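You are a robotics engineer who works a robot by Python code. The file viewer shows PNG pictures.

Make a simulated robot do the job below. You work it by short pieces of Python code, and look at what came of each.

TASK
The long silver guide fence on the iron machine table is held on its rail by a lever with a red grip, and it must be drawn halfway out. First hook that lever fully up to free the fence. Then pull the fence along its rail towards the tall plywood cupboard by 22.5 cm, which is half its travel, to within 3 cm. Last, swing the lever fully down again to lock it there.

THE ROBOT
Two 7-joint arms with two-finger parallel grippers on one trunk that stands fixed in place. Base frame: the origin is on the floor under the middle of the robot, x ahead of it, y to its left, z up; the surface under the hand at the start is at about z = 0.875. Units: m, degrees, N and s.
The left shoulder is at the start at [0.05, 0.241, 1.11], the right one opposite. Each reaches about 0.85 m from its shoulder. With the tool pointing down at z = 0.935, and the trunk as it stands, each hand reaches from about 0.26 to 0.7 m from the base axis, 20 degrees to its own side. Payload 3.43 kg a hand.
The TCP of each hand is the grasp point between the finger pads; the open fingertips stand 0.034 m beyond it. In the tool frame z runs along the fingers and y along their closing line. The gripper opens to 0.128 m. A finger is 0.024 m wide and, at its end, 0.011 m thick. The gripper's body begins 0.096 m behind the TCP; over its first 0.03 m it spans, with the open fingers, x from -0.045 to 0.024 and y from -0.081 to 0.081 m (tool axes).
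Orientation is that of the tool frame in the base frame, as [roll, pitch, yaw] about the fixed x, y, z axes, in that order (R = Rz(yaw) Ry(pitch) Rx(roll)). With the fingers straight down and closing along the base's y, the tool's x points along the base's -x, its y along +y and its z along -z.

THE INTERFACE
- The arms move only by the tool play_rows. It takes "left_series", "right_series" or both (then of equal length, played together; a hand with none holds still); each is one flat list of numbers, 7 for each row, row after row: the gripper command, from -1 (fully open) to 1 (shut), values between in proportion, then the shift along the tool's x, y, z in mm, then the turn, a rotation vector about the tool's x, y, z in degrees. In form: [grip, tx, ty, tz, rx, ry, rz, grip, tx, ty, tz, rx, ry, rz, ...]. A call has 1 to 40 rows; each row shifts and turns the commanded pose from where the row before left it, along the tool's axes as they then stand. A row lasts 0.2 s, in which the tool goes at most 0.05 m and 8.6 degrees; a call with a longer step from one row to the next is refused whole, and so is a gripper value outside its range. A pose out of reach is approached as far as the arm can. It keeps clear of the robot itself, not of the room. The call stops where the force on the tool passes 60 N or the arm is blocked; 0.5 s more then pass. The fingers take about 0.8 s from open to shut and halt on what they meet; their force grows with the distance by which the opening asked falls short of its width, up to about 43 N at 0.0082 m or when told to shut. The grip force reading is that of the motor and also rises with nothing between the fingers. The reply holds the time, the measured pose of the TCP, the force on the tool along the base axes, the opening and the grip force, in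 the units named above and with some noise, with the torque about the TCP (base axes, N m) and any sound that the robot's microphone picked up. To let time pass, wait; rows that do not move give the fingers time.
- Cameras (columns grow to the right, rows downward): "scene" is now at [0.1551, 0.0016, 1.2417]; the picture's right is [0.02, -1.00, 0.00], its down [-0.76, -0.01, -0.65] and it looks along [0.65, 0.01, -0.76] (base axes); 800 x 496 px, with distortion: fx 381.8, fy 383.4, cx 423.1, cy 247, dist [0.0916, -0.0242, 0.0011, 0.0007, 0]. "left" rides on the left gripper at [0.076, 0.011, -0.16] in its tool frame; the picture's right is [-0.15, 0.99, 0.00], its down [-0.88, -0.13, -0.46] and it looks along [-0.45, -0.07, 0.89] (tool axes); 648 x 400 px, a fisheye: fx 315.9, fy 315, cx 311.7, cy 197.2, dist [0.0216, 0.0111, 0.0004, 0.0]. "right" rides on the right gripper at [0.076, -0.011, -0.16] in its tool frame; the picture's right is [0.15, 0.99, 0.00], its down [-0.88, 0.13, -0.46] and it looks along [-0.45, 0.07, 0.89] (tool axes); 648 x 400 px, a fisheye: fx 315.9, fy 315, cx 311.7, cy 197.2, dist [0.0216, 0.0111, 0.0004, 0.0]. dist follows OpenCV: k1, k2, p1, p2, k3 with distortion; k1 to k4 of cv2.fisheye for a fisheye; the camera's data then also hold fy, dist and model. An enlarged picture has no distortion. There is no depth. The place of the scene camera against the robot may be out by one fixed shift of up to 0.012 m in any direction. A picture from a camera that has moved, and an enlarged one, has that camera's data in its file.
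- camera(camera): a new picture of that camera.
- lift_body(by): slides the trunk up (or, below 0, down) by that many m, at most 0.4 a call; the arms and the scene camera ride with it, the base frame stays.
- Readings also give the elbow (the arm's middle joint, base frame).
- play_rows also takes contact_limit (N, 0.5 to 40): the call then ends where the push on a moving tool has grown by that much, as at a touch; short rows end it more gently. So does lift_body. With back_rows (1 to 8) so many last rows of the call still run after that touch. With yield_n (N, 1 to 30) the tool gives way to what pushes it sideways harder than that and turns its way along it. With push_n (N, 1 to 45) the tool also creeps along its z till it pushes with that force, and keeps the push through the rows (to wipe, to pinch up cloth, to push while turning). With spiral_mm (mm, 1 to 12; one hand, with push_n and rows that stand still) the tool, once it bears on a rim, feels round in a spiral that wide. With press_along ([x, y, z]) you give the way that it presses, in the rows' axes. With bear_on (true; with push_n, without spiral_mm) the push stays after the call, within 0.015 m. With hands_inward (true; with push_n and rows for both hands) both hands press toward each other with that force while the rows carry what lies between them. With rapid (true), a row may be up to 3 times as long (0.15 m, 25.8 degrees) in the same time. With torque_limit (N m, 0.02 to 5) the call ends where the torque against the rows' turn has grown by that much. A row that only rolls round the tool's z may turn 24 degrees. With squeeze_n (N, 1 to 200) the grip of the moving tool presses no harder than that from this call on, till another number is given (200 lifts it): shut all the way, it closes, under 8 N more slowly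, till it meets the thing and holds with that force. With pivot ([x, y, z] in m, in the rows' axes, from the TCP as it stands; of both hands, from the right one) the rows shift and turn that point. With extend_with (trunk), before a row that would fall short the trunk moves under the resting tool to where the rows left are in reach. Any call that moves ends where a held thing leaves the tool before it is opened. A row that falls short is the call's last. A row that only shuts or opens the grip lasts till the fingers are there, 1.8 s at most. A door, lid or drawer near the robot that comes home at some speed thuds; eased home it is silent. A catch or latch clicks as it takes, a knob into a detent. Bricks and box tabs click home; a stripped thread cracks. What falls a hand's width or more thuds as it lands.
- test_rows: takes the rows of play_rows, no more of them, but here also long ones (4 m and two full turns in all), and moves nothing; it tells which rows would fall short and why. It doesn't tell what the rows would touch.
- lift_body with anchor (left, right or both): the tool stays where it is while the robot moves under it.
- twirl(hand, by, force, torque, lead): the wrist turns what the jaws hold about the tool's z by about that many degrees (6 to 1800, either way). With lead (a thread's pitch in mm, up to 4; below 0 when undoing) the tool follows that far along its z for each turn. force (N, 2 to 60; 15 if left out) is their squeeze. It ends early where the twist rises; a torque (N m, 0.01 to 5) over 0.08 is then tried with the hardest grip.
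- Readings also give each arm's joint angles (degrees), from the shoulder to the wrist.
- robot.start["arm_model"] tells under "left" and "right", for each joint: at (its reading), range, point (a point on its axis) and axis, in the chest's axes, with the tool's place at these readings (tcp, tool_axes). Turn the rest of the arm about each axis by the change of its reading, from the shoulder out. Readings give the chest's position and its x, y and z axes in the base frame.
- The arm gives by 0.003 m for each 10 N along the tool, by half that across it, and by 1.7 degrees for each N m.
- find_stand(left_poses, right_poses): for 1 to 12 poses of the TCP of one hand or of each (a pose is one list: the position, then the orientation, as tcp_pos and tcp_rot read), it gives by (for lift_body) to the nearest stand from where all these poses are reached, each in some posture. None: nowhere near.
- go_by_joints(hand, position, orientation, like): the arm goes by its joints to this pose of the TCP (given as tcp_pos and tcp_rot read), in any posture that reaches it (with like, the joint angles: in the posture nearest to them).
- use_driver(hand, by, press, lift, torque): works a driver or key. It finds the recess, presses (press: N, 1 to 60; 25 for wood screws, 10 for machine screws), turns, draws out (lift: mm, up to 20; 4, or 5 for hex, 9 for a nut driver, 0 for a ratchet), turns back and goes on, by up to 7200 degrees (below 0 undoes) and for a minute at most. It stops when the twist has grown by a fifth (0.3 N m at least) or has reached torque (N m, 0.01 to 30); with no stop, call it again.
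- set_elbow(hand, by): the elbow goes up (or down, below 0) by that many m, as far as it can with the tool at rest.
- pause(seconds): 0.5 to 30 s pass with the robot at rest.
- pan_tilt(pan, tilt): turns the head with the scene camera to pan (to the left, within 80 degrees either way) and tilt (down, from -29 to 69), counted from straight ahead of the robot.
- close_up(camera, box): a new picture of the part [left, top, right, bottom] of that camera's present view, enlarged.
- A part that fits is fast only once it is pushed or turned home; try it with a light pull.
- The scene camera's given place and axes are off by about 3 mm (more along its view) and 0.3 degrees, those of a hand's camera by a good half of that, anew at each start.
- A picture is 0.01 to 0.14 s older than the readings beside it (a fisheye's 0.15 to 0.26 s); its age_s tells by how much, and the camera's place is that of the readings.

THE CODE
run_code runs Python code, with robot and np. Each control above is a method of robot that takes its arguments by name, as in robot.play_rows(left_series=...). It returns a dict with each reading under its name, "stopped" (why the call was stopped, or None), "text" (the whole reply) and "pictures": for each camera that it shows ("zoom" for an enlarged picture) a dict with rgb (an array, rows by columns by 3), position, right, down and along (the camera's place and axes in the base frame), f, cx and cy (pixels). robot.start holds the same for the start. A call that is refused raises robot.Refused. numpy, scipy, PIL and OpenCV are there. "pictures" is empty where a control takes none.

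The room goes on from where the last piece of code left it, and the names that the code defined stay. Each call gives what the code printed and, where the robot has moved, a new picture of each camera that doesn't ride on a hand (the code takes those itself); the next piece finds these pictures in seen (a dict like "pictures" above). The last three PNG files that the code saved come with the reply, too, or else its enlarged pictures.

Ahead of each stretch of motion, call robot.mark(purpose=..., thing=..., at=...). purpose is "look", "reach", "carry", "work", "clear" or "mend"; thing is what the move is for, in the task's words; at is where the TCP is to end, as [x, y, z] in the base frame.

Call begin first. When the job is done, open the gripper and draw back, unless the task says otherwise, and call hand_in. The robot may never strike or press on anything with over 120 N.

Request:
begin()

```text
The code runs in /workdir/runs/start0.
time: 0.0
left_tcp_pos: [0.4842, 0.1469, 1.0772]
left_tcp_rot: [-179.9, 0.0, -179.9]
left_force: [-0.3, -0.2, -0.1]
left_ft_torque: [0.0, 0.0, 0.03]
left_opening: 0.1279
left_grip_force: 0.1
left_joint angles: [104.0, 27.4, -72.8, 81.5, -80.2, 114.9, -121.8]
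left_elbow: [0.325, 0.3643, 1.1831]
right_tcp_pos: [0.4474, -0.2417, 1.1466]
right_tcp_rot: [180.0, 0.1, 179.8]
right_force: [-0.6, -0.7, 0.8]
right_ft_torque: [0.0, -0.02, 0.03]
right_opening: 0.1281
right_grip_force: 0.2
right_joint angles: [123.8, 41.1, -89.0, 83.6, -65.6, 115.2, -131.7]
right_elbow: [0.2558, -0.4289, 1.2467]
trunk travel left (down, up): [-0.281, 0.12]
chest position: [0.0001, -0.0013, 1.1106]
chest axes: [[1.0, 0.0002, 0.0], [-0.0002, 1.0, 0.0], [0.0, 0.0, 1.0]]
head pan, tilt: [1.1, 49.7]
at 0 s; pictures: scene
```

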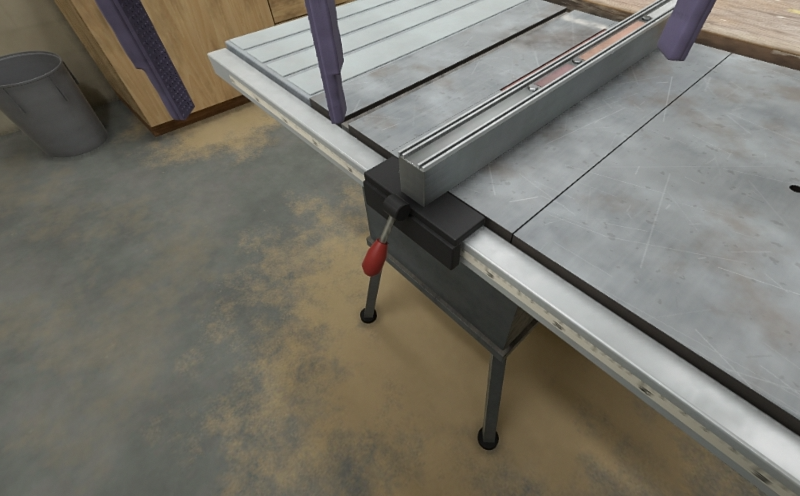

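```python
from PIL import Image
import cv2, json
print(robot.start.keys())
P={}
for c in ['scene','left','right']:
    r=robot.camera(camera=c)
    p=r['pictures'][c]; P[c]=p
    print(c,{k:(v if k!='rgb' else v.shape) for k,v in p.items()})
    Image.fromarray(p['rgb']).resize((p['rgb'].shape[1]*2,p['rgb'].shape[0]*2),Image.LANCZOS).save(f'{c}0.png')
print(robot.start['arm_model'])
```

```text
dict_keys(['stopped', 'text', 'time', 'left_tcp_pos', 'left_tcp_rot', 'left_force', 'left_ft_torque', 'left_opening', 'left_grip_force', 'left_joint angles', 'left_elbow', 'right_tcp_pos', 'right_tcp_rot', 'right_force', 'right_ft_torque', 'right_opening', 'right_grip_force', 'right_joint angles', 'right_elbow', 'trunk travel left (down, up)', 'chest position', 'chest axes', 'head pan, tilt', 'pictures', 'arm_model'])
scene {'position': array([0.1551, 0.0016, 1.2417]), 'right': array([ 0.0185, -0.9998,  0.    ]), 'down': array([-0.7624, -0.0141, -0.6469]), 'along': array([ 0.6468,  0.012 , -0.7625]), 'f': 381.8, 'cx': 423.1, 'cy': 247.0, 'fy': 383.4, 'dist': array([ 0.0916, -0.0242,  0.0011,  0.0007,  0.    ]), 'model': 'radial', 'age_s': 0.033, 'rgb': (496, 800, 3)}
left {'position': array([0.4066, 0.1589, 1.2368]), 'right': array([1.448e-01, 9.894e-01, 8.000e-04]), 'down': array([ 0.8816, -0.1294,  0.4539]), 'along': array([ 0.4492, -0.0649, -0.8911]), 'f': 315.9, 'cx': 311.7, 'cy': 197.2, 'fy': 315.0, 'dist': array([0.0216, 0.0111, 0.0004, 0.    ]), 'model': 'fisheye', 'age_s': 0.202, 'rgb': (400, 648, 3)}
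right {'position': array([ 0.3701, -0.2546,  1.3065]), 'right': array([-1.455e-01,  9.894e-01, -1.000e-04]), 'down': array([0.8808, 0.1296, 0.4553]), 'along': array([ 0.4505,  0.0662, -0.8904]), 'f': 315.9, 'cx': 311.7, 'cy': 197.2, 'fy': 315.0, 'dist': array([0.0216, 0.0111, 0.0004, 0.    ]), 'model': 'fisheye', 'age_s': 0.208, 'rgb': (400, 648, 3)}
{'left': {'at': [104.03, 27.42, -72.82, 81.47, -80.18, 114.88, -121.84], 'range': [[-66.0, 170.0], [-23.0, 147.0], [-147.0, 147.0], [2.0, 144.0], [-164.0, 164.0], [-115.0, 115.0], [-172.0, 172.0]], 'point': [[0.05, 0.1767, 0.0], [0.05, 0.2411, 0.0], [0.1301, 0.284, 0.02], [0.3241, 0.367, 0.0746], [0.386, 0.3046, 0.1181], [0.4838, 0.1475, 0.2039], [0.4838, 0.1475, 0.1489]], 'axis': [[0.0, -1.0, 0.0], [-0.2424, 0.0, 0.9702], [-0.8611, -0.4606, -0.2152], [0.3636, -0.2621, -0.8939], [-0.4791, 0.7704, -0.4208], [0.8492, 0.528, -0.0002], [0.0002, 0.0001, 1.0]], 'slides': [False, False, False, False, False, False, False], 'tcp': [0.4837, 0.1475, -0.0321], 'tool_axes': [[-1.0, -0.0005, 0.0002], [-0.0005, 1.0, -0.0001], [-0.0002, -0.0001, -1.0]]}, 'right': {'at': [123.85, 41.12, -88.96, 83.56, -65.58, 115.16, -131.72], 'range': [[-66.0, 170.0], [-23.0, 147.0], [-147.0, 147.0], [2.0, 144.0], [-164.0, 164.0], [-115.0, 115.0], [-172.0, 172.0]], 'point': [[0.05, -0.1768, 0.0], [0.05, -0.2412, 0.0], [0.1082, -0.3023, 0.039], [0.2547, -0.43, 0.1377], [0.3238, -0.38, 0.1861], [0.4467, -0.2423, 0.273], [0.4468, -0.2423, 0.218]], 'axis': [[0.0, -1.0, 0.0], [0.557, 0.0, -0.8305], [0.6256, -0.6577, 0.4196], [-0.5668, -0.0136, 0.8237], [0.6028, 0.6747, 0.4259], [-0.7456, 0.6664, -0.0002], [0.0007, 0.0005, -1.0]], 'slides': [False, False, False, False, False, False, False], 'tcp': [0.4469, -0.2422, 0.037], 'tool_axes': [[-1.0, 0.0011, -0.0007], [0.0011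, 1.0, 0.0005], [0.0007, 0.0005, -1.0]]}}
at 0 s; pictures: scene0.png, left0.png, right0.png
```

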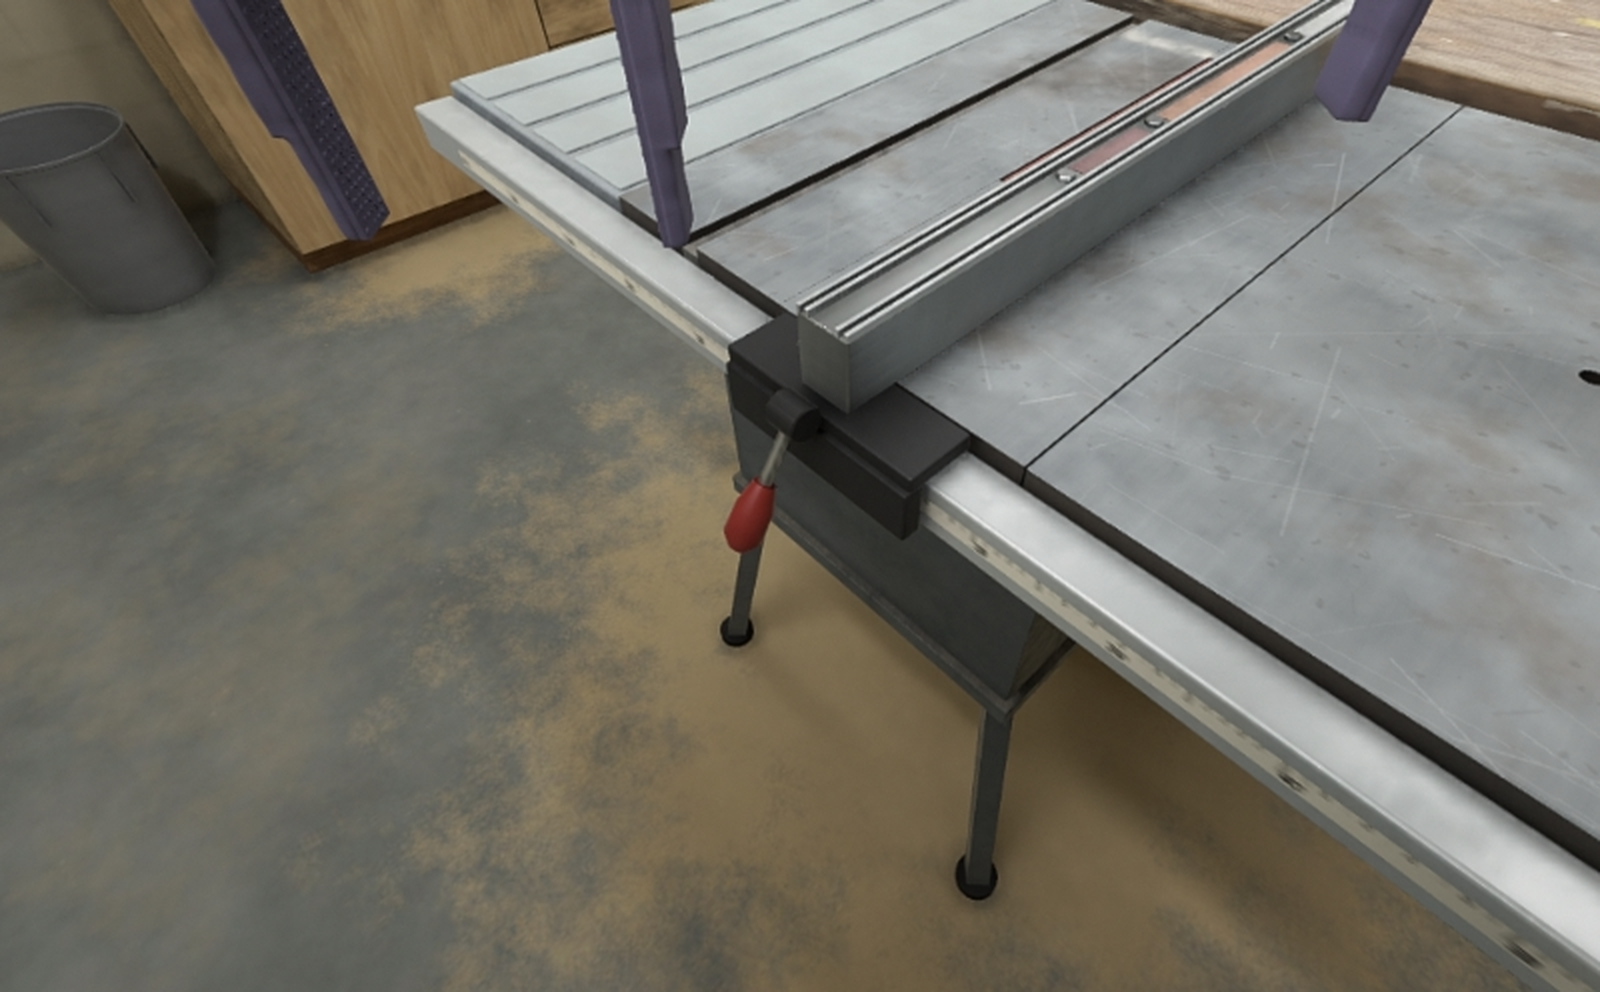

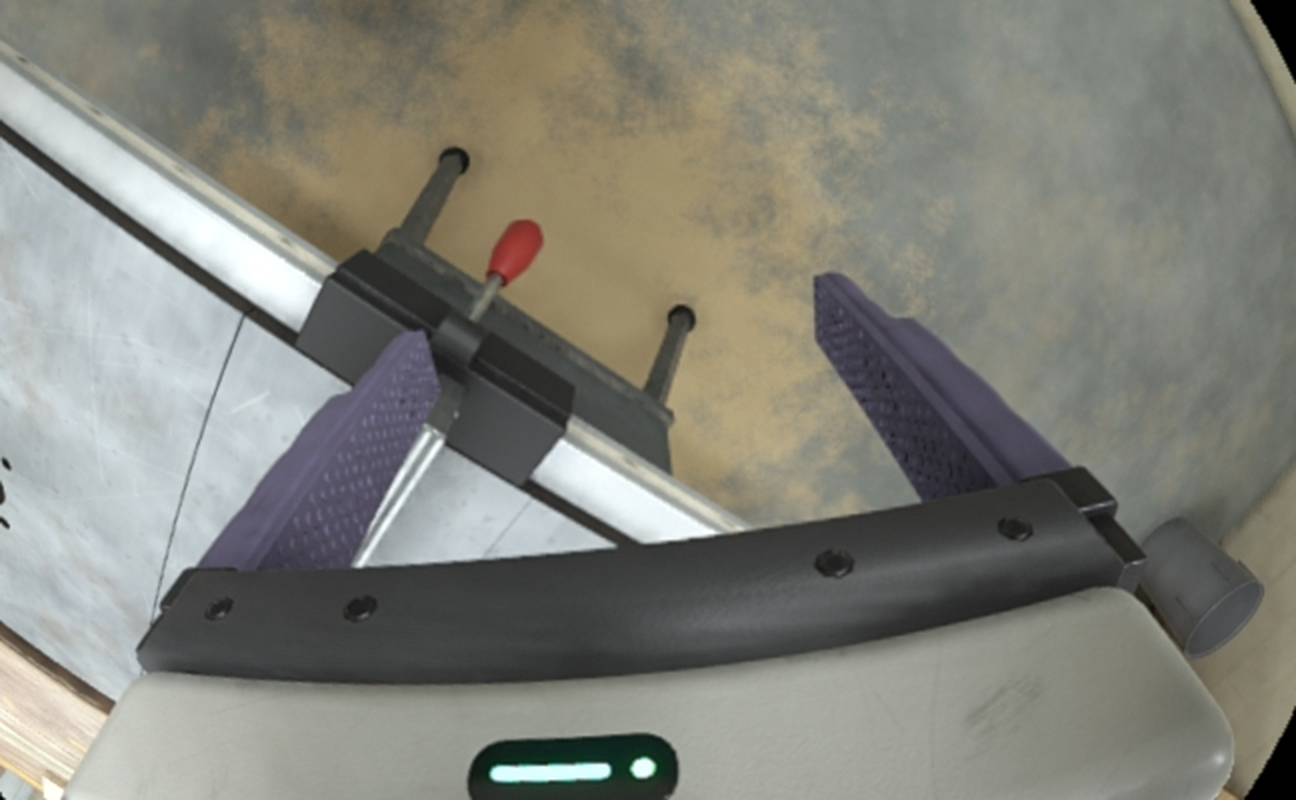

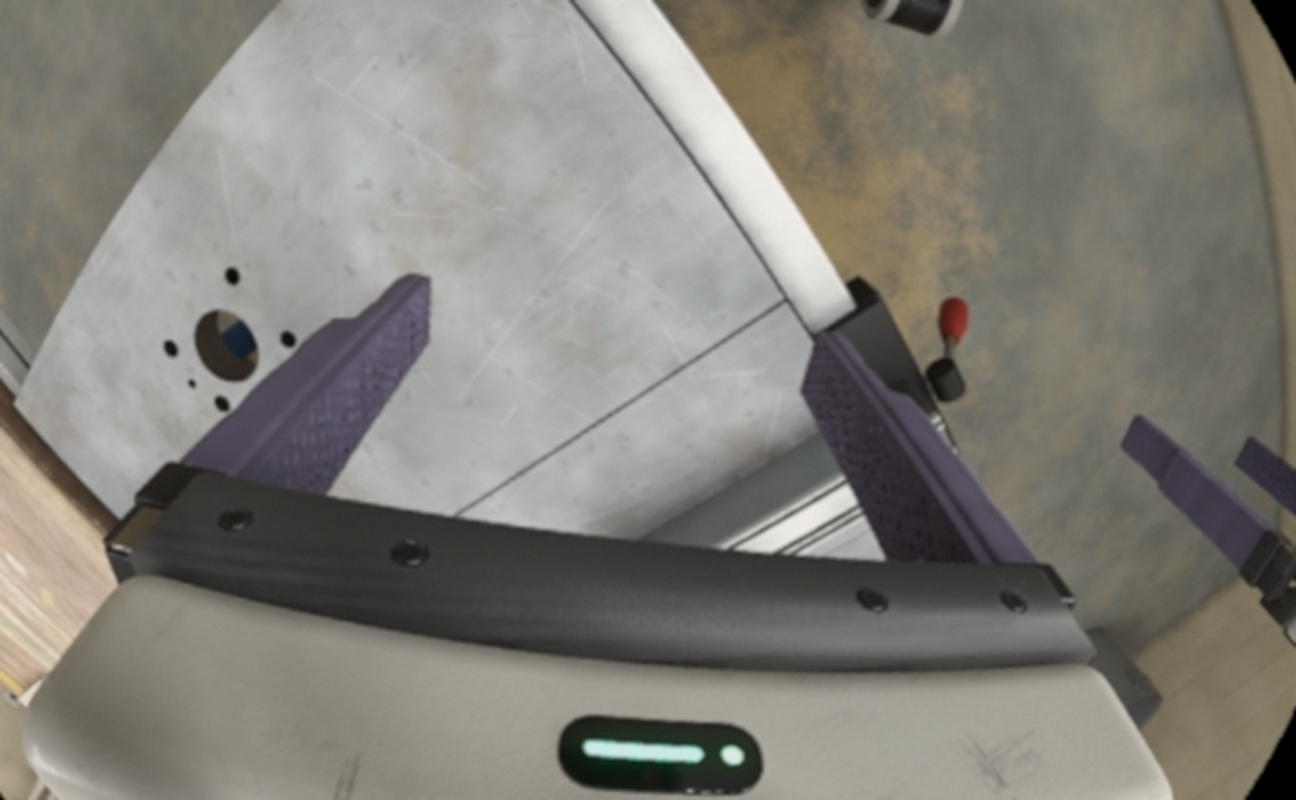

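```python
Z={}
def zoom(c,box,name):
    r=robot.close_up(camera=c,box=box)
    p=r['pictures']['zoom']; Z[name]=p
    Image.fromarray(p['rgb']).save(name+'.png')
    print(name,{k:(v if k!='rgb' else v.shape) for k,v in p.items()})
    return p
zoom('scene',[330,140,500,290],'zs')
zoom('left',[140,90,310,250],'zl')
zoom('right',[400,125,510,235],'zr')
```

```text
zs {'position': array([0.1551, 0.0016, 1.2417]), 'right': array([ 0.0185, -0.9998,  0.    ]), 'down': array([-0.7624, -0.0141, -0.6469]), 'along': array([ 0.6468,  0.012 , -0.7625]), 'f': 1282.1, 'cx': 426.9, 'cy': 355.5, 'age_s': 0.033, 'rgb': (499, 800, 3)}
zl {'position': array([0.4066, 0.1589, 1.2368]), 'right': array([1.448e-01, 9.894e-01, 8.000e-04]), 'down': array([ 0.8816, -0.1294,  0.4539]), 'along': array([ 0.4492, -0.0649, -0.8911]), 'f': 1048.0, 'cx': 653.4, 'cy': 430.8, 'age_s': 0.202, 'rgb': (648, 648, 3)}
zr {'position': array([ 0.3701, -0.2546,  1.3065]), 'right': array([-1.455e-01,  9.894e-01, -1.000e-04]), 'down': array([0.8808, 0.1296, 0.4553]), 'along': array([ 0.4505,  0.0662, -0.8904]), 'f': 1462.1, 'cx': -419.5, 'cy': 418.2, 'age_s': 0.208, 'rgb': (648, 648, 3)}
at 0 s; pictures: zs.png, zl.png, zr.png
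```

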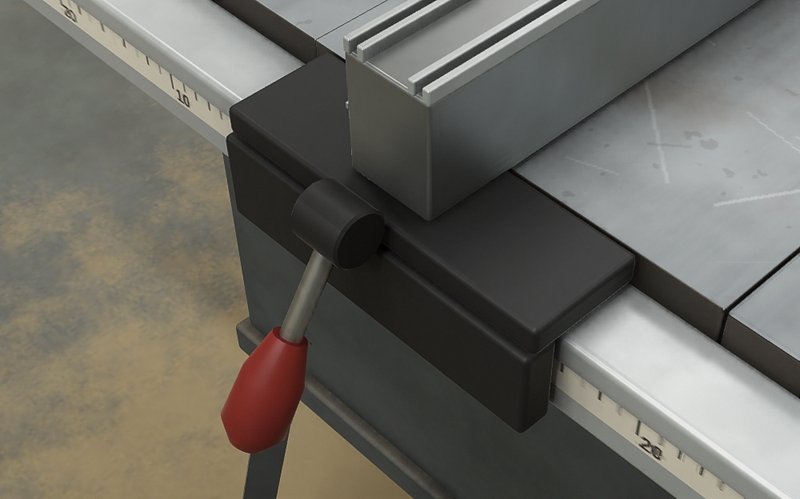

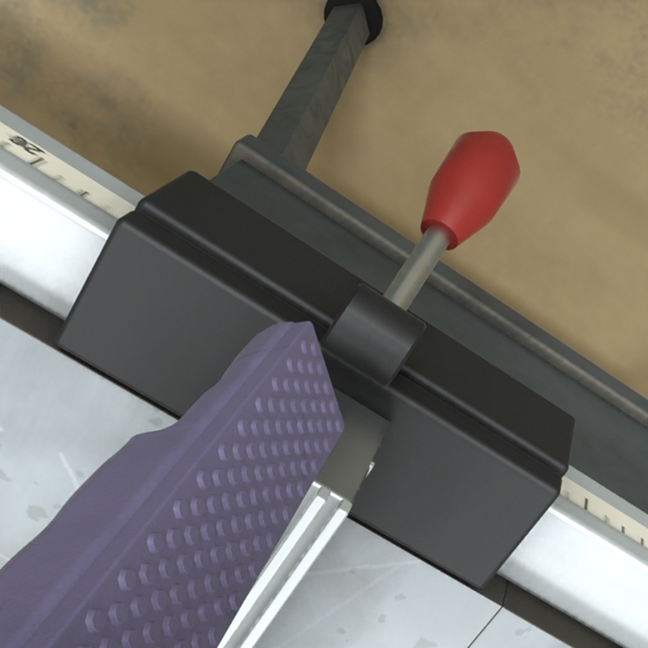

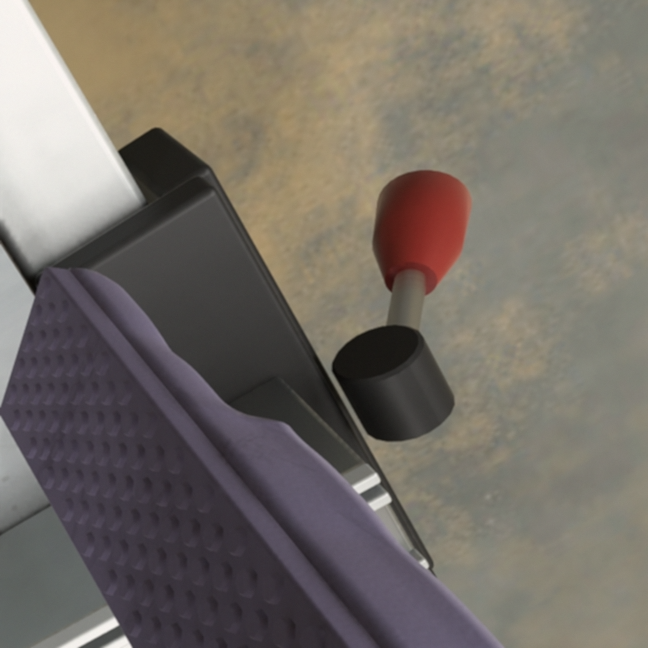

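```python
def ray(p,u,v):
    if 'dist' in p and p.get('model') is not None:
        K=np.array([[p['f'],0,p['cx']],[0,p.get('fy',p['f']),p['cy']],[0,0,1.]])
        pt=np.array([[[u,v]]],float)
        if p['model']=='fisheye': x,y=cv2.fisheye.undistortPoints(pt,K,np.array(p['dist'],float))[0,0]
        else: x,y=cv2.undistortPoints(pt,K,np.array(p['dist'],float))[0,0]
    else:
        x=(u-p['cx'])/p['f']; y=(v-p['cy'])/p.get('fy',p['f'])
    d=x*p['right']+y*p['down']+p['along']
    return np.array(p['position']),d/np.linalg.norm(d)
def proj(p,X):
    d=np.array(X)-p['position']; c=np.array([d@p['right'],d@p['down'],d@p['along']])
    if 'dist' in p and p.get('model') is not None:
        K=np.array([[p['f'],0,p['cx']],[0,p.get('fy',p['f']),p['cy']],[0,0,1.]])
        if p['model']=='fisheye': return cv2.fisheye.projectPoints(c.reshape(1,1,3),np.zeros(3),np.zeros(3),K,np.array(p['dist'],float))[0][0,0]
        return cv2.projectPoints(c.reshape(1,1,3),np.zeros(3),np.zeros(3),K,np.array(p['dist'],float))[0][0,0]
    return np.array([p['cx']+p['f']*c[0]/c[2],p['cy']+p['f']*c[1]/c[2]])
def tri(obs):
    A=np.zeros((3,3));b=np.zeros(3);R=[]
    for p,u,v in obs:
        o,d=ray(p,u,v);M=np.eye(3)-np.outer(d,d);A+=M;b+=M@o;R.append((o,M))
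    X=np.linalg.solve(A,b)
    return X,[round(float(np.linalg.norm(M@(X-o)))*1000,1) for o,M in R]
def onz(p,u,v,z):
    o,d=ray(p,u,v);return o+d*(z-o[2])/d[2]
np.set_printoptions(precision=4,suppress=True)
zs,zl,zr=Z['zs'],Z['zl'],Z['zr']
pts={'neck':[(zs,291,338),(zl,438,233),(zr,411,279)],
'tip':[(zs,250,432),(zl,488,150),(zr,425,195)],
'hub':[(zs,338,223),(zl,375,335),(zr,393,382)],
'hubface':[(zs,360,241),(zr,377,351)],
'tfr':[(zs,534,335),(zl,122,220),(zr,213,186)],
'tbr':[(zs,634,255),(zl,60,345)],
'tfl':[(zs,231,108),(zl,560,488)],
'tbl':[(zs,330,53),(zl,484,588)],
'bfr':[(zs,523,432),(zl,191,171),(zr,158,128)],
'fence_bfr':[(zs,430,221),(zr,277,377)],
'fence_tfl':[(zs,346,40),(zl,350,503)],
'fence_tfr':[(zs,428,94),(zr,379,479)],
}
T={}
for k,o in pts.items():
    T[k],e=tri(o);print(k,T[k],e)
for a,b in [('tfr','tfl'),('tbr','tbl'),('tfr','tbr'),('tfl','tbl'),('hub','neck'),('hub','tip')]:
    d=T[b]-T[a];print(a,b,d,np.linalg.norm(d),np.degrees(np.arctan2(d[1],d[0])),np.degrees(np.arcsin(d[2]/np.linalg.norm(d))))
```

```text
neck [0.5128 0.061  0.8312] [5.0, 3.5, 2.8]
tip [0.4923 0.0801 0.7907] [5.4, 3.8, 3.5]
hub [0.5348 0.0401 0.8769] [4.9, 3.1, 2.6]
hubface [0.5303 0.0349 0.8692] [2.0, 2.0]
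tfr [ 0.481  -0.0384  0.8717] [4.9, 3.3, 2.4]
tbr [ 0.519  -0.0757  0.8789] [2.1, 2.1]
tfl [0.6037 0.0949 0.8817] [1.9, 1.9]
tbl [0.6473 0.0544 0.8795] [1.8, 1.8]
bfr [ 0.4781 -0.0363  0.8135] [3.8, 2.8, 2.3]
fence_bfr [0.5446 0.0065 0.8676] [1.7, 1.7]
fence_tfl [0.5629 0.039  0.9476] [1.4, 1.4]
fence_tfr [0.545  0.0078 0.9342] [1.0, 1.0]
tfr tfl [0.1227 0.1332 0.0101] 0.1814425250463452 47.35191712792618 3.1893204338457055
tbr tbl [0.1284 0.1302 0.0007] 0.18280284051573437 45.40101712567155 0.2078624198551438
tfr tbr [ 0.038  -0.0374  0.0072] 0.053786257257788135 -44.50313126361412 7.698914367713957
tfl tbl [ 0.0436 -0.0404 -0.0022] 0.059538532972296866 -42.83224894911671 -2.142490556512478
hub neck [-0.0221  0.0209 -0.0457] 0.054899987578172584 136.52741338470446 -56.339886173753726
hub tip [-0.0425  0.04   -0.0862] 0.10408099898446614 136.74719637188215 -55.88214952591441
at 0 s; pictures: none, as the robot has not moved
```

```python
zoom('scene',[190,0,480,200],'zs2')
zoom('scene',[440,0,720,170],'zs3')
zoom('scene',[345,180,435,285],'zs4')
```

```text
zs2 {'position': array([0.1551, 0.0016, 1.2417]), 'right': array([ 0.0185, -0.9998,  0.    ]), 'down': array([-0.7624, -0.0141, -0.6469]), 'along': array([ 0.6468,  0.012 , -0.7625]), 'f': 988.3, 'cx': 619.7, 'cy': 617.2, 'age_s': 0.033, 'rgb': (499, 800, 3)}
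zs3 {'position': array([0.1551, 0.0016, 1.2417]), 'right': array([ 0.0185, -0.9998,  0.    ]), 'down': array([-0.7624, -0.0141, -0.6469]), 'along': array([ 0.6468,  0.012 , -0.7625]), 'f': 1142.2, 'cx': -48.7, 'cy': 716.7, 'age_s': 0.033, 'rgb': (499, 800, 3)}
zs4 {'position': array([0.1551, 0.0016, 1.2417]), 'right': array([ 0.0185, -0.9998,  0.    ]), 'down': array([-0.7624, -0.0141, -0.6469]), 'along': array([ 0.6468,  0.012 , -0.7625]), 'f': 1827.1, 'cx': 557.7, 'cy': 318.4, 'age_s': 0.033, 'rgb': (499, 800, 3)}
at 0 s; pictures: zs2.png, zs3.png, zs4.png
```

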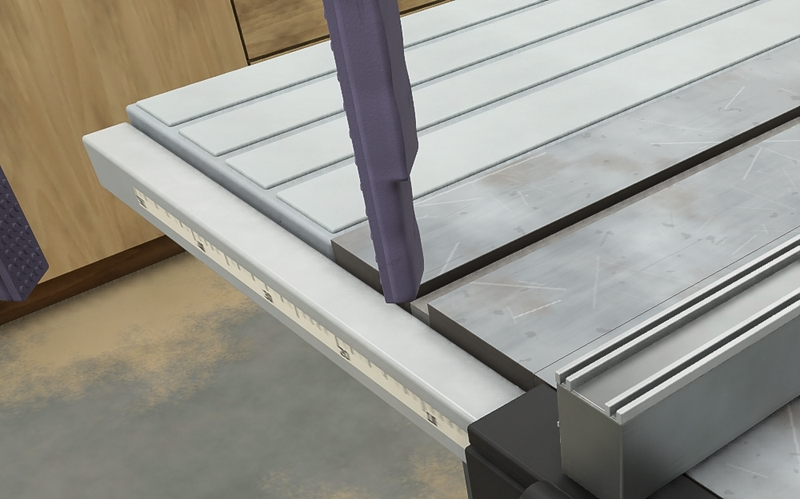

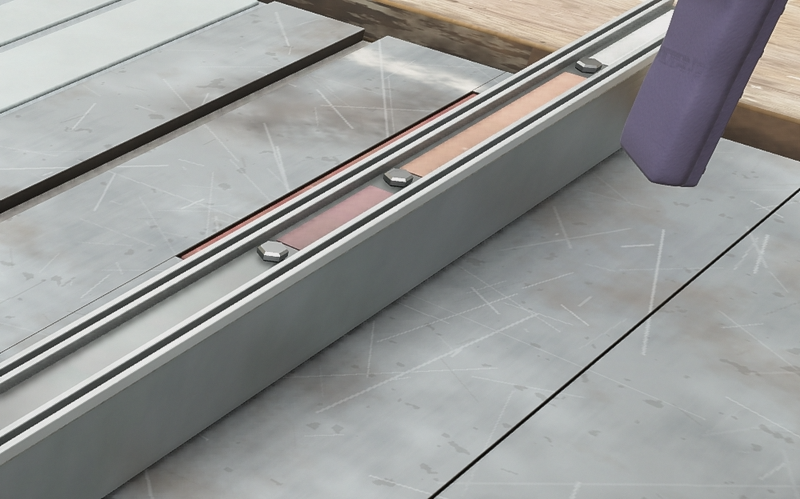

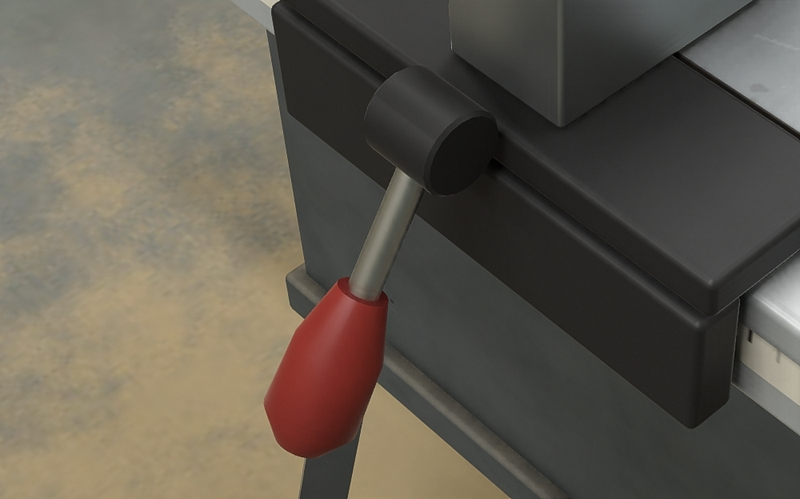

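```python
from scipy.optimize import least_squares
from scipy.spatial.transform import Rotation as Rot
def adj(p,x):
    q=dict(p);R=Rot.from_rotvec(np.radians(x[3:6])).as_matrix()
    q['position']=p['position']+x[:3]/1000
    for k in ['right','down','along']: q[k]=R@p[k]
    return q
names=[k for k in pts if k not in('tip',)]
cams={id(zs):0,id(zl):1,id(zr):2}
def res(x):
    r=[]
    for i,k in enumerate(names):
        X=x[18+3*i:21+3*i]
        for p,u,v in pts[k]:
            c=cams[id(p)]
            r+=list((proj(adj(p,x[6*c:6*c+6]),X)-[u,v])/2.0)
    r+=list(x[:3]/7)+list(x[3:6]/0.3)+list(x[6:9]/1.7)+list(x[9:12]/0.2)+list(x[12:15]/1.7)+list(x[15:18]/0.2)
    # level top of carriage
    zz=[x[20+3*names.index(k)] for k in ['tfr','tbr','tfl','tbl']]
    r+=list((np.array(zz)-np.mean(zz))/0.001)
    return np.array(r)
x0=np.r_[np.zeros(18),np.concatenate([T[k] for k in names])]
s=least_squares(res,x0,x_scale=np.r_[np.ones(18),np.ones(len(x0)-18)*0.001])
print(s.cost,s.x[:18].reshape(3,6))
CA=s.x[:18].reshape(3,6)
B={k:s.x[18+3*i:21+3*i] for i,k in enumerate(names)}
for k in B: print(k,B[k])
B['tip'],e=tri([(adj(p,CA[cams[id(p)]]),u,v) for p,u,v in pts['tip']]);print(B['tip'],e)
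for a,b in [('tfr','tfl'),('tbr','tbl'),('tfr','tbr'),('tfl','tbl'),('hub','neck'),('hub','tip')]:
    d=B[b]-B[a];print(a,b,d,np.linalg.norm(d),np.degrees(np.arctan2(d[1],d[0])),np.degrees(np.arcsin(d[2]/np.linalg.norm(d))))
# rail direction from the table's front edge in the scene picture
sc=adj(P['scene'],CA[0])
g=cv2.cvtColor(P['scene']['rgb'],cv2.COLOR_RGB2GRAY).astype(float)
E=[]
for uu in list(range(525,795,10))+list(range(354,388,5)):
    v0=232+(uu-512)*(418-232)/(800-512) if uu>500 else 125+(uu-349)*(153-125)/(391-349)
    vs=np.arange(int(v0)-5,int(v0)+6); col=g[vs,uu]; d=-np.diff(col); i=np.argmax(d)
    w=np.clip(d[max(i-1,0):i+2],0,None); vv=(w@(vs[max(i-1,0):i+2][:len(w)]+0.5))/w.sum()
    E.append(onz(sc,uu,vv,0.875))
E=np.array(E);c=E.mean(0);U,S,V=np.linalg.svd(E[:,:2]-c[:2]);print(np.degrees(np.arctan2(V[0,1],V[0,0]))%180,S,c)
print('rail end',onz(sc,208,54,0.86),onz(sc,226,48,0.86))
```

```text
6.250125148571191 [[ 2.3314 -6.0155 -2.0325 -0.2014 -0.0005  0.135 ]
 [ 0.4818  0.2652  0.269   0.0741 -0.0774 -0.0715]
 [-0.6193  0.0896 -0.1491  0.015   0.0796  0.0474]]
neck [0.5126 0.0586 0.8315]
hub [0.5346 0.0377 0.877 ]
hubface [0.5249 0.0286 0.8763]
tfr [ 0.4805 -0.0406  0.8723]
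tbr [ 0.5232 -0.0815  0.8728]
tfl [0.6117 0.0918 0.8726]
tbl [0.6549 0.0506 0.8721]
bfr [ 0.4778 -0.0383  0.8144]
fence_bfr [0.539  0.0009 0.8747]
fence_tfl [0.5689 0.0348 0.941 ]
fence_tfr [0.5397 0.0025 0.9399]
[0.4922 0.0777 0.791 ] [0.5, 0.9, 0.9]
tfr tfl [0.1312 0.1323 0.0003] 0.18631445434836091 45.25752126960494 0.08403441612297512
tbr tbl [ 0.1317  0.1321 -0.0007] 0.18654085154855177 45.07986203183175 -0.2000370180637451
tfr tbr [ 0.0426 -0.0409  0.0005] 0.05907946426864348 -43.833720243528674 0.46616970221882087
tfl tbl [ 0.0432 -0.0412 -0.0004] 0.059661447445635986 -43.62689147422772 -0.4262602389747617
hub neck [-0.022   0.0209 -0.0455] 0.054665497961518816 136.41793478553322 -56.29164210914523
hub tip [-0.0423  0.04   -0.086 ] 0.10386826427732389 136.63824379182907 -55.89835817567604
45.37434512216524 [1.1733 0.001 ] [ 0.4381 -0.1678  0.875 ]
rail end [1.0036 0.4685 0.86  ] [1.035  0.4417 0.86  ]
at 0 s; pictures: none, as the robot has not moved
```

```python
yaw=np.radians(45.6)
u=np.array([np.cos(yaw),np.sin(yaw),0]); n=np.array([-np.sin(yaw),np.cos(yaw),0]); ez=np.array([0,0,1.])
H=B['hub'].copy()
def ldir(th): return n*np.cos(np.radians(th))+ez*np.sin(np.radians(th))
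def redmask(im):
    im=im.astype(float); return ((im[...,0]>1.7*im[...,1])&(im[...,0]>1.7*im[...,2])&(im[...,0]>40))
views=[adj(Z['zs4'],CA[0]),adj(zl,CA[1]),adj(zr,CA[2])]
for p in views:
    m=redmask(p['rgb']).astype(np.uint8);dt=cv2.distanceTransform(m,cv2.DIST_L2,5)
    o=[]
    for r in np.arange(0.055,0.125,0.005):
        X=H+r*ldir(-56);a=proj(p,X);dep=(X-p['position'])@p['along']
        o.append((round(r*1000),round(float(dt[int(a[1]),int(a[0])]*dep/p['f']*1000),1)))
    print(o)
def Rtool(p):
    z=-ldir(p); y=u; return np.c_[np.cross(y,z),y,z]
def pose(X,R): return list(map(float,X))+list(map(float,Rot.from_matrix(R).as_euler('xyz',degrees=True)))
rg=0.09
for rel in [40,56,70,85]:
    for th1 in [10,35,60]:
        ps=[pose(H+s_*u+rg*ldir(th),Rtool(th+rel)) for s_ in (0,0.225) for th in np.linspace(-56,th1,4)]
        print(rel,th1,robot.find_stand(left_poses=ps)['text'][:200])
```

```text
[(55, 0.0), (60, 2.1), (65, 5.0), (70, 9.2), (75, 13.3), (80, 13.9), (85, 14.0), (90, 14.1), (95, 14.1), (100, 12.0), (105, 8.4), (110, 4.1), (115, 0.0), (120, 0.0), (125, 0.0)]
[(55, 0.0), (60, 2.3), (65, 6.7), (70, 10.5), (75, 13.6), (80, 14.4), (85, 14.5), (90, 14.5), (95, 14.2), (100, 11.5), (105, 8.3), (110, 4.6), (115, 0.9), (120, 0.0), (125, 0.0)]
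[(55, 0.0), (60, 0.3), (65, 3.5), (70, 6.8), (75, 9.7), (80, 13.2), (85, 14.6), (90, 13.9), (95, 13.2), (100, 11.2), (105, 8.4), (110, 5.3), (115, 2.3), (120, 0.0), (125, 0.0)]
40 10 by: -0.2
40 35 by: -0.1
40 60 by: None
solution.py:74: UserWarning: Gimbal lock detected. Setting third angle to zero since it is not possible to uniquely determine all angles.
56 10 by: -0.1
56 35 by: None
56 60 by: None
70 10 by: -0.1
70 35 by: None
70 60 by: None
85 10 by: None
85 35 by: None
85 60 by: None
at 0 s; pictures: scene
```

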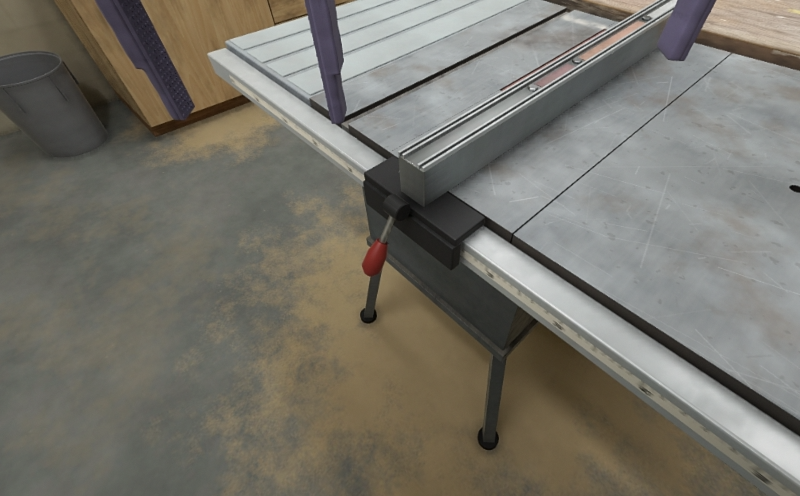

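```python
import warnings; warnings.filterwarnings('ignore')
for s_ in (0,0.225):
    for th in (-56,-20,10,35,60):
        o=[]
        for p in (-30,-15,0,15,30,45,60,75,90):
            t=robot.find_stand(left_poses=[pose(H+s_*u+rg*ldir(th),Rtool(p+0.01))])
            o.append((p,t.get('by')))
        print(s_,th,o)
```

```text
0 -56 [(-30, -0.1), (-15, 0.0), (0, 0.0), (15, 0.0), (30, 0.0), (45, 0.0), (60, 0.0), (75, 0.0), (90, 0.0)]
0 -20 [(-30, 0.0), (-15, 0.0), (0, 0.0), (15, 0.0), (30, 0.0), (45, 0.0), (60, 0.0), (75, 0.0), (90, 0.0)]
0 10 [(-30, 0.0), (-15, 0.0), (0, 0.0), (15, 0.0), (30, 0.0), (45, 0.0), (60, 0.0), (75, 0.0), (90, 0.0)]
0 35 [(-30, 0.0), (-15, 0.0), (0, 0.0), (15, 0.0), (30, 0.0), (45, 0.0), (60, 0.0), (75, 0.0), (90, 0.0)]
0 60 [(-30, 0.0), (-15, 0.0), (0, 0.0), (15, 0.0), (30, 0.0), (45, 0.0), (60, 0.0), (75, 0.0), (90, 0.0)]
0.225 -56 [(-30, -0.2), (-15, -0.2), (0, -0.2), (15, -0.1), (30, -0.1), (45, -0.1), (60, -0.1), (75, -0.1), (90, None)]
0.225 -20 [(-30, -0.2), (-15, -0.2), (0, -0.1), (15, -0.1), (30, 0.0), (45, 0.0), (60, 0.0), (75, 0.0), (90, None)]
0.225 10 [(-30, -0.2), (-15, -0.1), (0, -0.1), (15, 0.0), (30, 0.0), (45, 0.0), (60, 0.0), (75, 0.0), (90, 0.0)]
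0.225 35 [(-30, -0.2), (-15, -0.1), (0, 0.0), (15, 0.0), (30, 0.0), (45, 0.0), (60, 0.0), (75, 0.0), (90, None)]
0.225 60 [(-30, -0.2), (-15, -0.1), (0, 0.0), (15, 0.0), (30, 0.0), (45, 0.0), (60, 0.0), (75, 0.0), (90, None)]
at 0 s; pictures: scene
```

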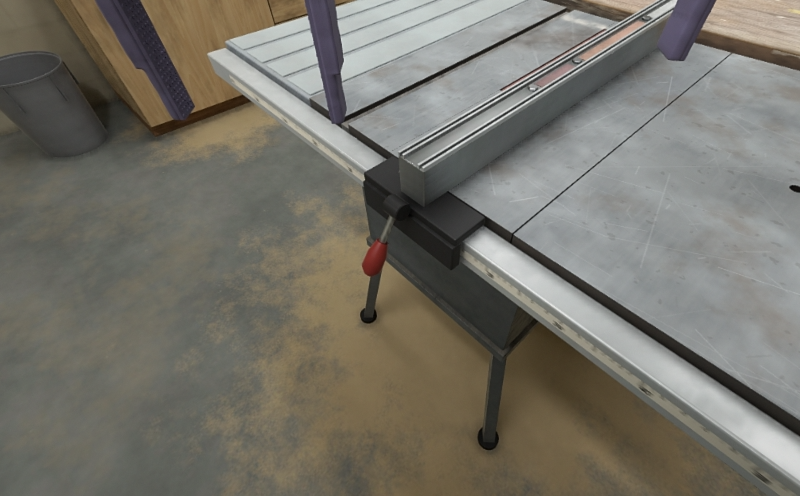

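```python
def Rof(rot): return Rot.from_euler('xyz',rot,degrees=True).as_matrix()
def rows(X0,R0,path):
    out=[]
    for g,X,R in path:
        out+= [float(g)]+list(map(float,R0.T@(X-X0)*1000))+list(map(float,Rot.from_matrix(R0.T@R).as_rotvec(degrees=True)))
        X0,R0=X,R
    return out
X0=np.array(robot.start['left_tcp_pos']);R0=Rof(robot.start['left_tcp_rot'])
for dz in (0.1,0.14,0.18):
  for rel in (45,56):
    o=dz*ez
    G=lambda s_,th:H+s_*u+rg*ldir(th)+o
    path=[(-1,G(0,-56)+0.07*ldir(rel-56),Rtool(rel-56))]
    ths=np.linspace(-56,30,5)
    path+=[(-1,G(0,t),Rtool(t+rel)) for t in ths]+[(-1,G(0.11,30),Rtool(30+rel))]+[(-1,G(0.225,t),Rtool(t+rel)) for t in ths[::-1]]+[(-1,G(0.225,-62),Rtool(-62+rel))]
    try: print(dz,rel,robot.test_rows(left_series=rows(X0,R0,path))['text'])
    except robot.Refused as e: print(dz,rel,e)
```

```text
0.1 45 left hand would fall short: row 7, 8, 9, 10, 11, 12, 13 (row 7: joint 7 at its end (1 is at the shoulder); short by 0.022 m and 0.0 degrees; another posture of the arm reaches the last pose; with extend_with the robot looks for a place from which the rows are in reach)
0.1 56 left hand would fall short: row 7, 8, 9, 10, 11, 12, 13 (row 7: joint 7 at its end (1 is at the shoulder); short by 0.038 m and 0.0 degrees; another posture of the arm reaches the last pose; with extend_with the robot looks for a place from which the rows are in reach)
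0.14 45 left hand would fall short: row 7, 8, 9, 10, 11, 12, 13 (row 7: joint 7 at its end (1 is at the shoulder); short by 0.026 m and 0.0 degrees; another posture of the arm reaches the last pose; with extend_with the robot looks for a place from which the rows are in reach)
0.14 56 left hand would fall short: row 7, 8, 9, 10, 11, 12, 13 (row 7: joint 6, 7 at its end (1 is at the shoulder); short by 0.039 m and 1.0 degrees; another posture of the arm reaches the last pose; with extend_with the robot looks for a place from which the rows are in reach)
0.18 45 left hand would fall short: row 7, 8, 9, 10, 11, 12, 13 (row 7: joint 7 at its end (1 is at the shoulder); short by 0.032 m and 0.0 degrees; another posture of the arm reaches the last pose; with extend_with the robot looks for a place from which the rows are in reach)
0.18 56 left hand would fall short: row 7, 8, 9, 10, 11, 12, 13 (row 7: joint 6, 7 at its end (1 is at the shoulder); short by 0.05 m and 0.0 degrees; another posture of the arm reaches the last pose; with extend_with the robot looks for a place from which the rows are in reach)
at 0 s; pictures: scene
```

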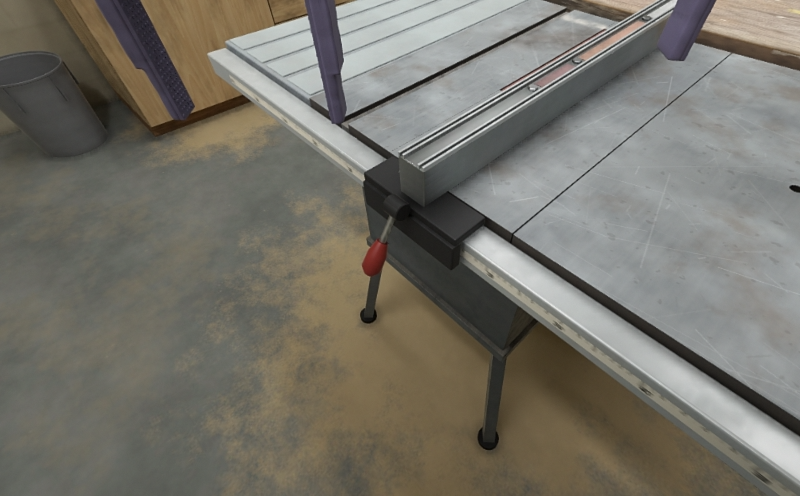

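```python
def Rtool(p,sg=-1):
    z=-ldir(p); y=sg*u; return np.c_[np.cross(y,z),y,z]
for dz in (0.1,0.14,0.18):
  for rel in (35,45,56):
    o=dz*ez
    G=lambda s_,th:H+s_*u+rg*ldir(th)+o
    path=[(-1,G(0,-56)+0.07*ldir(rel-56),Rtool(rel-56))]
    ths=np.linspace(-56,30,5)
    path+=[(-1,G(0,t),Rtool(t+rel)) for t in ths]+[(-1,G(0.11,30),Rtool(30+rel))]+[(-1,G(0.225,t),Rtool(t+rel)) for t in ths[::-1]]+[(-1,G(0.225,-62),Rtool(-62+rel))]
    try: print(dz,rel,robot.test_rows(left_series=rows(X0,R0,path))['text'])
    except robot.Refused as e: print(dz,rel,e)
AM=robot.start['arm_model']['left']
lo,hi=np.array(AM['range']).T
def fk(q,full=False):
    R=np.eye(3);t=np.zeros(3);J=[];A=[]
    for i in range(7):
        a=np.array(AM['axis'][i]);a/=np.linalg.norm(a);p=np.array(AM['point'][i])
        J.append(R@p+t);A.append(R@a)
        Ri=Rot.from_rotvec(a*np.radians(q[i]-AM['at'][i])).as_matrix()
        t=R@(p-Ri@p)+t;R=R@Ri
    X=R@np.array(AM['tcp'])+t;Rt=R@np.array(AM['tool_axes']).T
    return (X,Rt,np.array(J),np.array(A)) if full else (X,Rt)
def ik(Xc,Rd,q):
    q=np.array(q,float)
    for it in range(60):
        X,R,J,A=fk(q,True)
        e=np.r_[Xc-X,0.3*Rot.from_matrix(Rd@R.T).as_rotvec()]
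        if np.linalg.norm(e)<1e-5:break
        Jm=np.r_[np.cross(A,X-J).T,0.3*A.T]
        w=np.clip(np.minimum(q-lo,hi-q)/25,0.03,1)
        dq=w*(Jm.T@np.linalg.solve((Jm*w)@Jm.T+1e-4*np.eye(6),e))
        q=np.clip(q+np.degrees(dq)*min(1,0.1/max(np.abs(dq).max(),1e-9)),lo,hi)
    return q,np.linalg.norm(e),J
```

```text
0.1 35 left hand would fall short: row 7, 8, 9, 10, 11, 12, 13 (row 7: joint 7 at its end (1 is at the shoulder); short by 0.015 m and 0.0 degrees; another posture of the arm reaches the last pose; with extend_with the robot looks for a place from which the rows are in reach)
0.1 45 left hand would fall short: row 7, 8, 9, 10, 11, 12, 13 (row 7: joint 7 at its end (1 is at the shoulder); short by 0.023 m and 0.0 degrees; another posture of the arm reaches the last pose; with extend_with the robot looks for a place from which the rows are in reach)
0.1 56 left hand would fall short: row 7, 8, 9, 10, 11, 12, 13 (row 7: joint 7 at its end (1 is at the shoulder); short by 0.037 m and 0.0 degrees; another posture of the arm reaches the last pose; with extend_with the robot looks for a place from which the rows are in reach)
0.14 35 left hand would fall short: row 7, 8, 9, 10, 11, 12, 13 (row 7: joint 7 at its end (1 is at the shoulder); short by 0.019 m and 0.0 degrees; another posture of the arm reaches the last pose; with extend_with the robot looks for a place from which the rows are in reach)
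0.14 45 left hand would fall short: row 7, 8, 9, 10, 11, 12, 13 (row 7: joint 7 at its end (1 is at the shoulder); short by 0.027 m and 0.0 degrees; another posture of the arm reaches the last pose; with extend_with the robot looks for a place from which the rows are in reach)
0.14 56 left hand would fall short: row 7, 8, 9, 10, 11, 12, 13 (row 7: joint 7 at its end (1 is at the shoulder); short by 0.043 m and 0.0 degrees; another posture of the arm reaches the last pose; with extend_with the robot looks for a place from which the rows are in reach)
0.18 35 left hand would fall short: row 7, 8, 9, 10, 11, 12, 13 (row 7: joint 7 at its end (1 is at the shoulder); short by 0.024 m and 0.0 degrees; another posture of the arm reaches the last pose; with extend_with the robot looks for a place from which the rows are in reach)
0.18 45 left hand would fall short: row 7, 8, 9, 10, 11, 12, 13 (row 7: joint 7 at its end (1 is at the shoulder); short by 0.033 m and 0.0 degrees; another posture of the arm reaches the last pose; with extend_with the robot looks for a place from which the rows are in reach)
0.18 56 left hand would fall short: row 7, 8, 9, 10, 11, 12, 13 (row 7: joint 6, 7 at its end (1 is at the shoulder); short by 0.051 m and 0.0 degrees; another posture of the arm reaches the last pose; with extend_with the robot looks for a place from which the rows are in reach)
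at 0 s; pictures: scene
```

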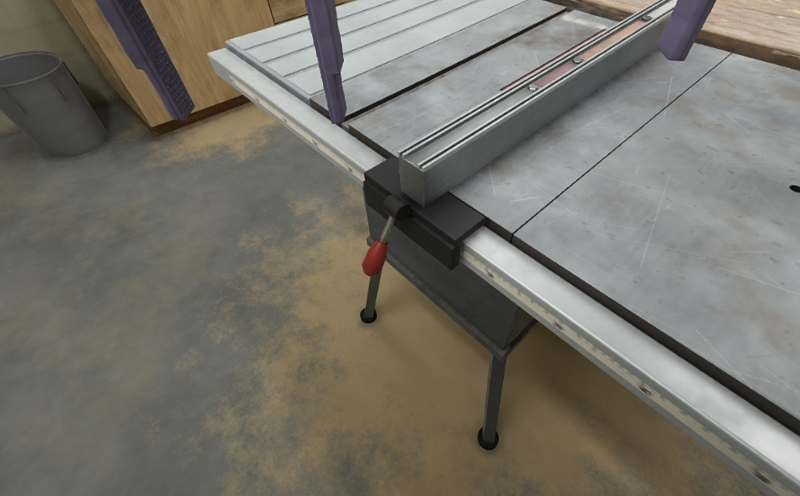

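```python
from scipy.spatial.transform import Slerp
def trace(path,q,chest,verbose=True,nsub=12):
    X,R=fk(q);out=[]
    for g,Xb,Rd in path:
        Xc=Xb-chest;sl=Slerp([0,1],Rot.from_matrix([R,Rd]))
        for t in np.linspace(0,1,nsub+1)[1:]:
            q,e,J=ik(X+(Xc-X)*t,sl(t).as_matrix(),q)
        X,R=Xc,Rd;out.append((q,e))
        if verbose: print(np.round(q),round(e,4),'elbow',np.round(J[3]+chest,2),'wrist',np.round(J[5]+chest,2))
    return out
q0=np.array(AM['at'])
dz=0.14;rel=45
chest=np.array([0,-0.0013,1.1106-dz])
G=lambda s_,th:H+s_*u+rg*ldir(th)
for sg in (1,-1):
    path=[(-1,G(0,-56)+0.07*ldir(rel-56),Rtool(rel-56,sg))]
    ths=np.linspace(-56,30,5)
    path+=[(-1,G(0,t),Rtool(t+rel,sg)) for t in ths]+[(-1,G(0.11,30),Rtool(30+rel,sg))]+[(-1,G(0.225,t),Rtool(t+rel,sg)) for t in ths[::-1]]
    print(sg);trace(path,q0,chest)
```

```text
1
[  -6.   49.  -26.  123. -162.  -12. -158.] 0.0 elbow [0.05 0.47 0.76] wrist [0.28 0.28 0.74]
[   9.   40.  -35.  117. -162.   -3. -159.] 0.0 elbow [0.11 0.43 0.73] wrist [0.33 0.24 0.76]
[  31.   60.  -47.  132. -155.   24. -141.] 0.0 elbow [0.15 0.5  0.83] wrist [0.32 0.25 0.87]
[  63.   60.  -57.  133. -119.   53. -150.] 0.0 elbow [0.2 0.5 0.9] wrist [0.33 0.24 0.98]
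[  83.   46.  -59.  120.  -98.   82. -153.] 0.0 elbow [0.28 0.45 0.95] wrist [0.37 0.2  1.08]
[  97.   30.  -66.   96.  -87.  103. -157.] 0.0 elbow [0.32 0.38 1.01] wrist [0.44 0.13 1.15]
[  97.   33.  -67.   79.  -90.  103. -172.] 0.0278 elbow [0.32 0.39 1.01] wrist [0.51 0.21 1.15]
[ 102.   31.  -74.   53.  -90.   98. -172.] 0.1469 elbow [0.32 0.38 1.03] wrist [0.58 0.29 1.15]
[  84.   48.  -60.   79.  -90.   79. -172.] 0.1253 elbow [0.27 0.46 0.96] wrist [0.52 0.35 1.08]
[  57.   56.  -40.   92.  -90.   56. -172.] 0.1541 elbow [0.21 0.49 0.88] wrist [0.48 0.39 0.98]
[  30.   44.  -16.   94.  -90.   41. -172.] 0.2435 elbow [0.18 0.45 0.78] wrist [0.46 0.39 0.88]
[  25.    9.   16.   83.  -90.   57. -172.] 0.4207 elbow [0.19 0.29 0.7 ] wrist [0.47 0.38 0.78]
-1
[-15.  15.   0. 122. -80.  36. -76.] 0.0 elbow [-0.01  0.32  0.68] wrist [0.28 0.28 0.74]
[ -3.  12.  -9. 117. -93.  30. -66.] 0.0 elbow [0.05 0.3  0.67] wrist [0.33 0.24 0.76]
[   5.   17.   -6.  132. -129.   58.  -20.] 0.0 elbow [0.1  0.33 0.68] wrist [0.32 0.25 0.87]
[  30.   21.  -11.  133. -130.   92.    2.] 0.0 elbow [0.21 0.35 0.73] wrist [0.33 0.24 0.98]
[  58.   24.  -25.  120. -117.  112.   17.] 0.0 elbow [0.3  0.36 0.83] wrist [0.37 0.2  1.08]
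[ 86.  24. -50.  96. -97. 115.  23.] 0.0 elbow [0.34 0.35 0.96] wrist [0.44 0.14 1.15]
[  86.   27.  -46.   79. -105.  115.    1.] 0.0 elbow [0.33 0.37 0.96] wrist [0.51 0.21 1.15]
[  91.   22.  -41.   48. -120.  111.  -26.] 0.0 elbow [0.34 0.34 0.99] wrist [0.59 0.3  1.15]
[  67.   32.  -21.   76. -116.  100.  -22.] 0.0 elbow [0.3  0.4  0.88] wrist [0.53 0.36 1.08]
[  45.   34.   -6.   89. -110.   81.  -29.] 0.0 elbow [0.25 0.41 0.8 ] wrist [0.49 0.4  0.98]
[  30.   25.    5.   88. -100.   64.  -49.] 0.0 elbow [0.21 0.37 0.74] wrist [0.47 0.41 0.87]
[ 28.  11.  15.  73. -81.  60. -82.] 0.0 elbow [0.21 0.31 0.71] wrist [0.49 0.4  0.76]
at 0 s; pictures: none, as the robot has not moved
```

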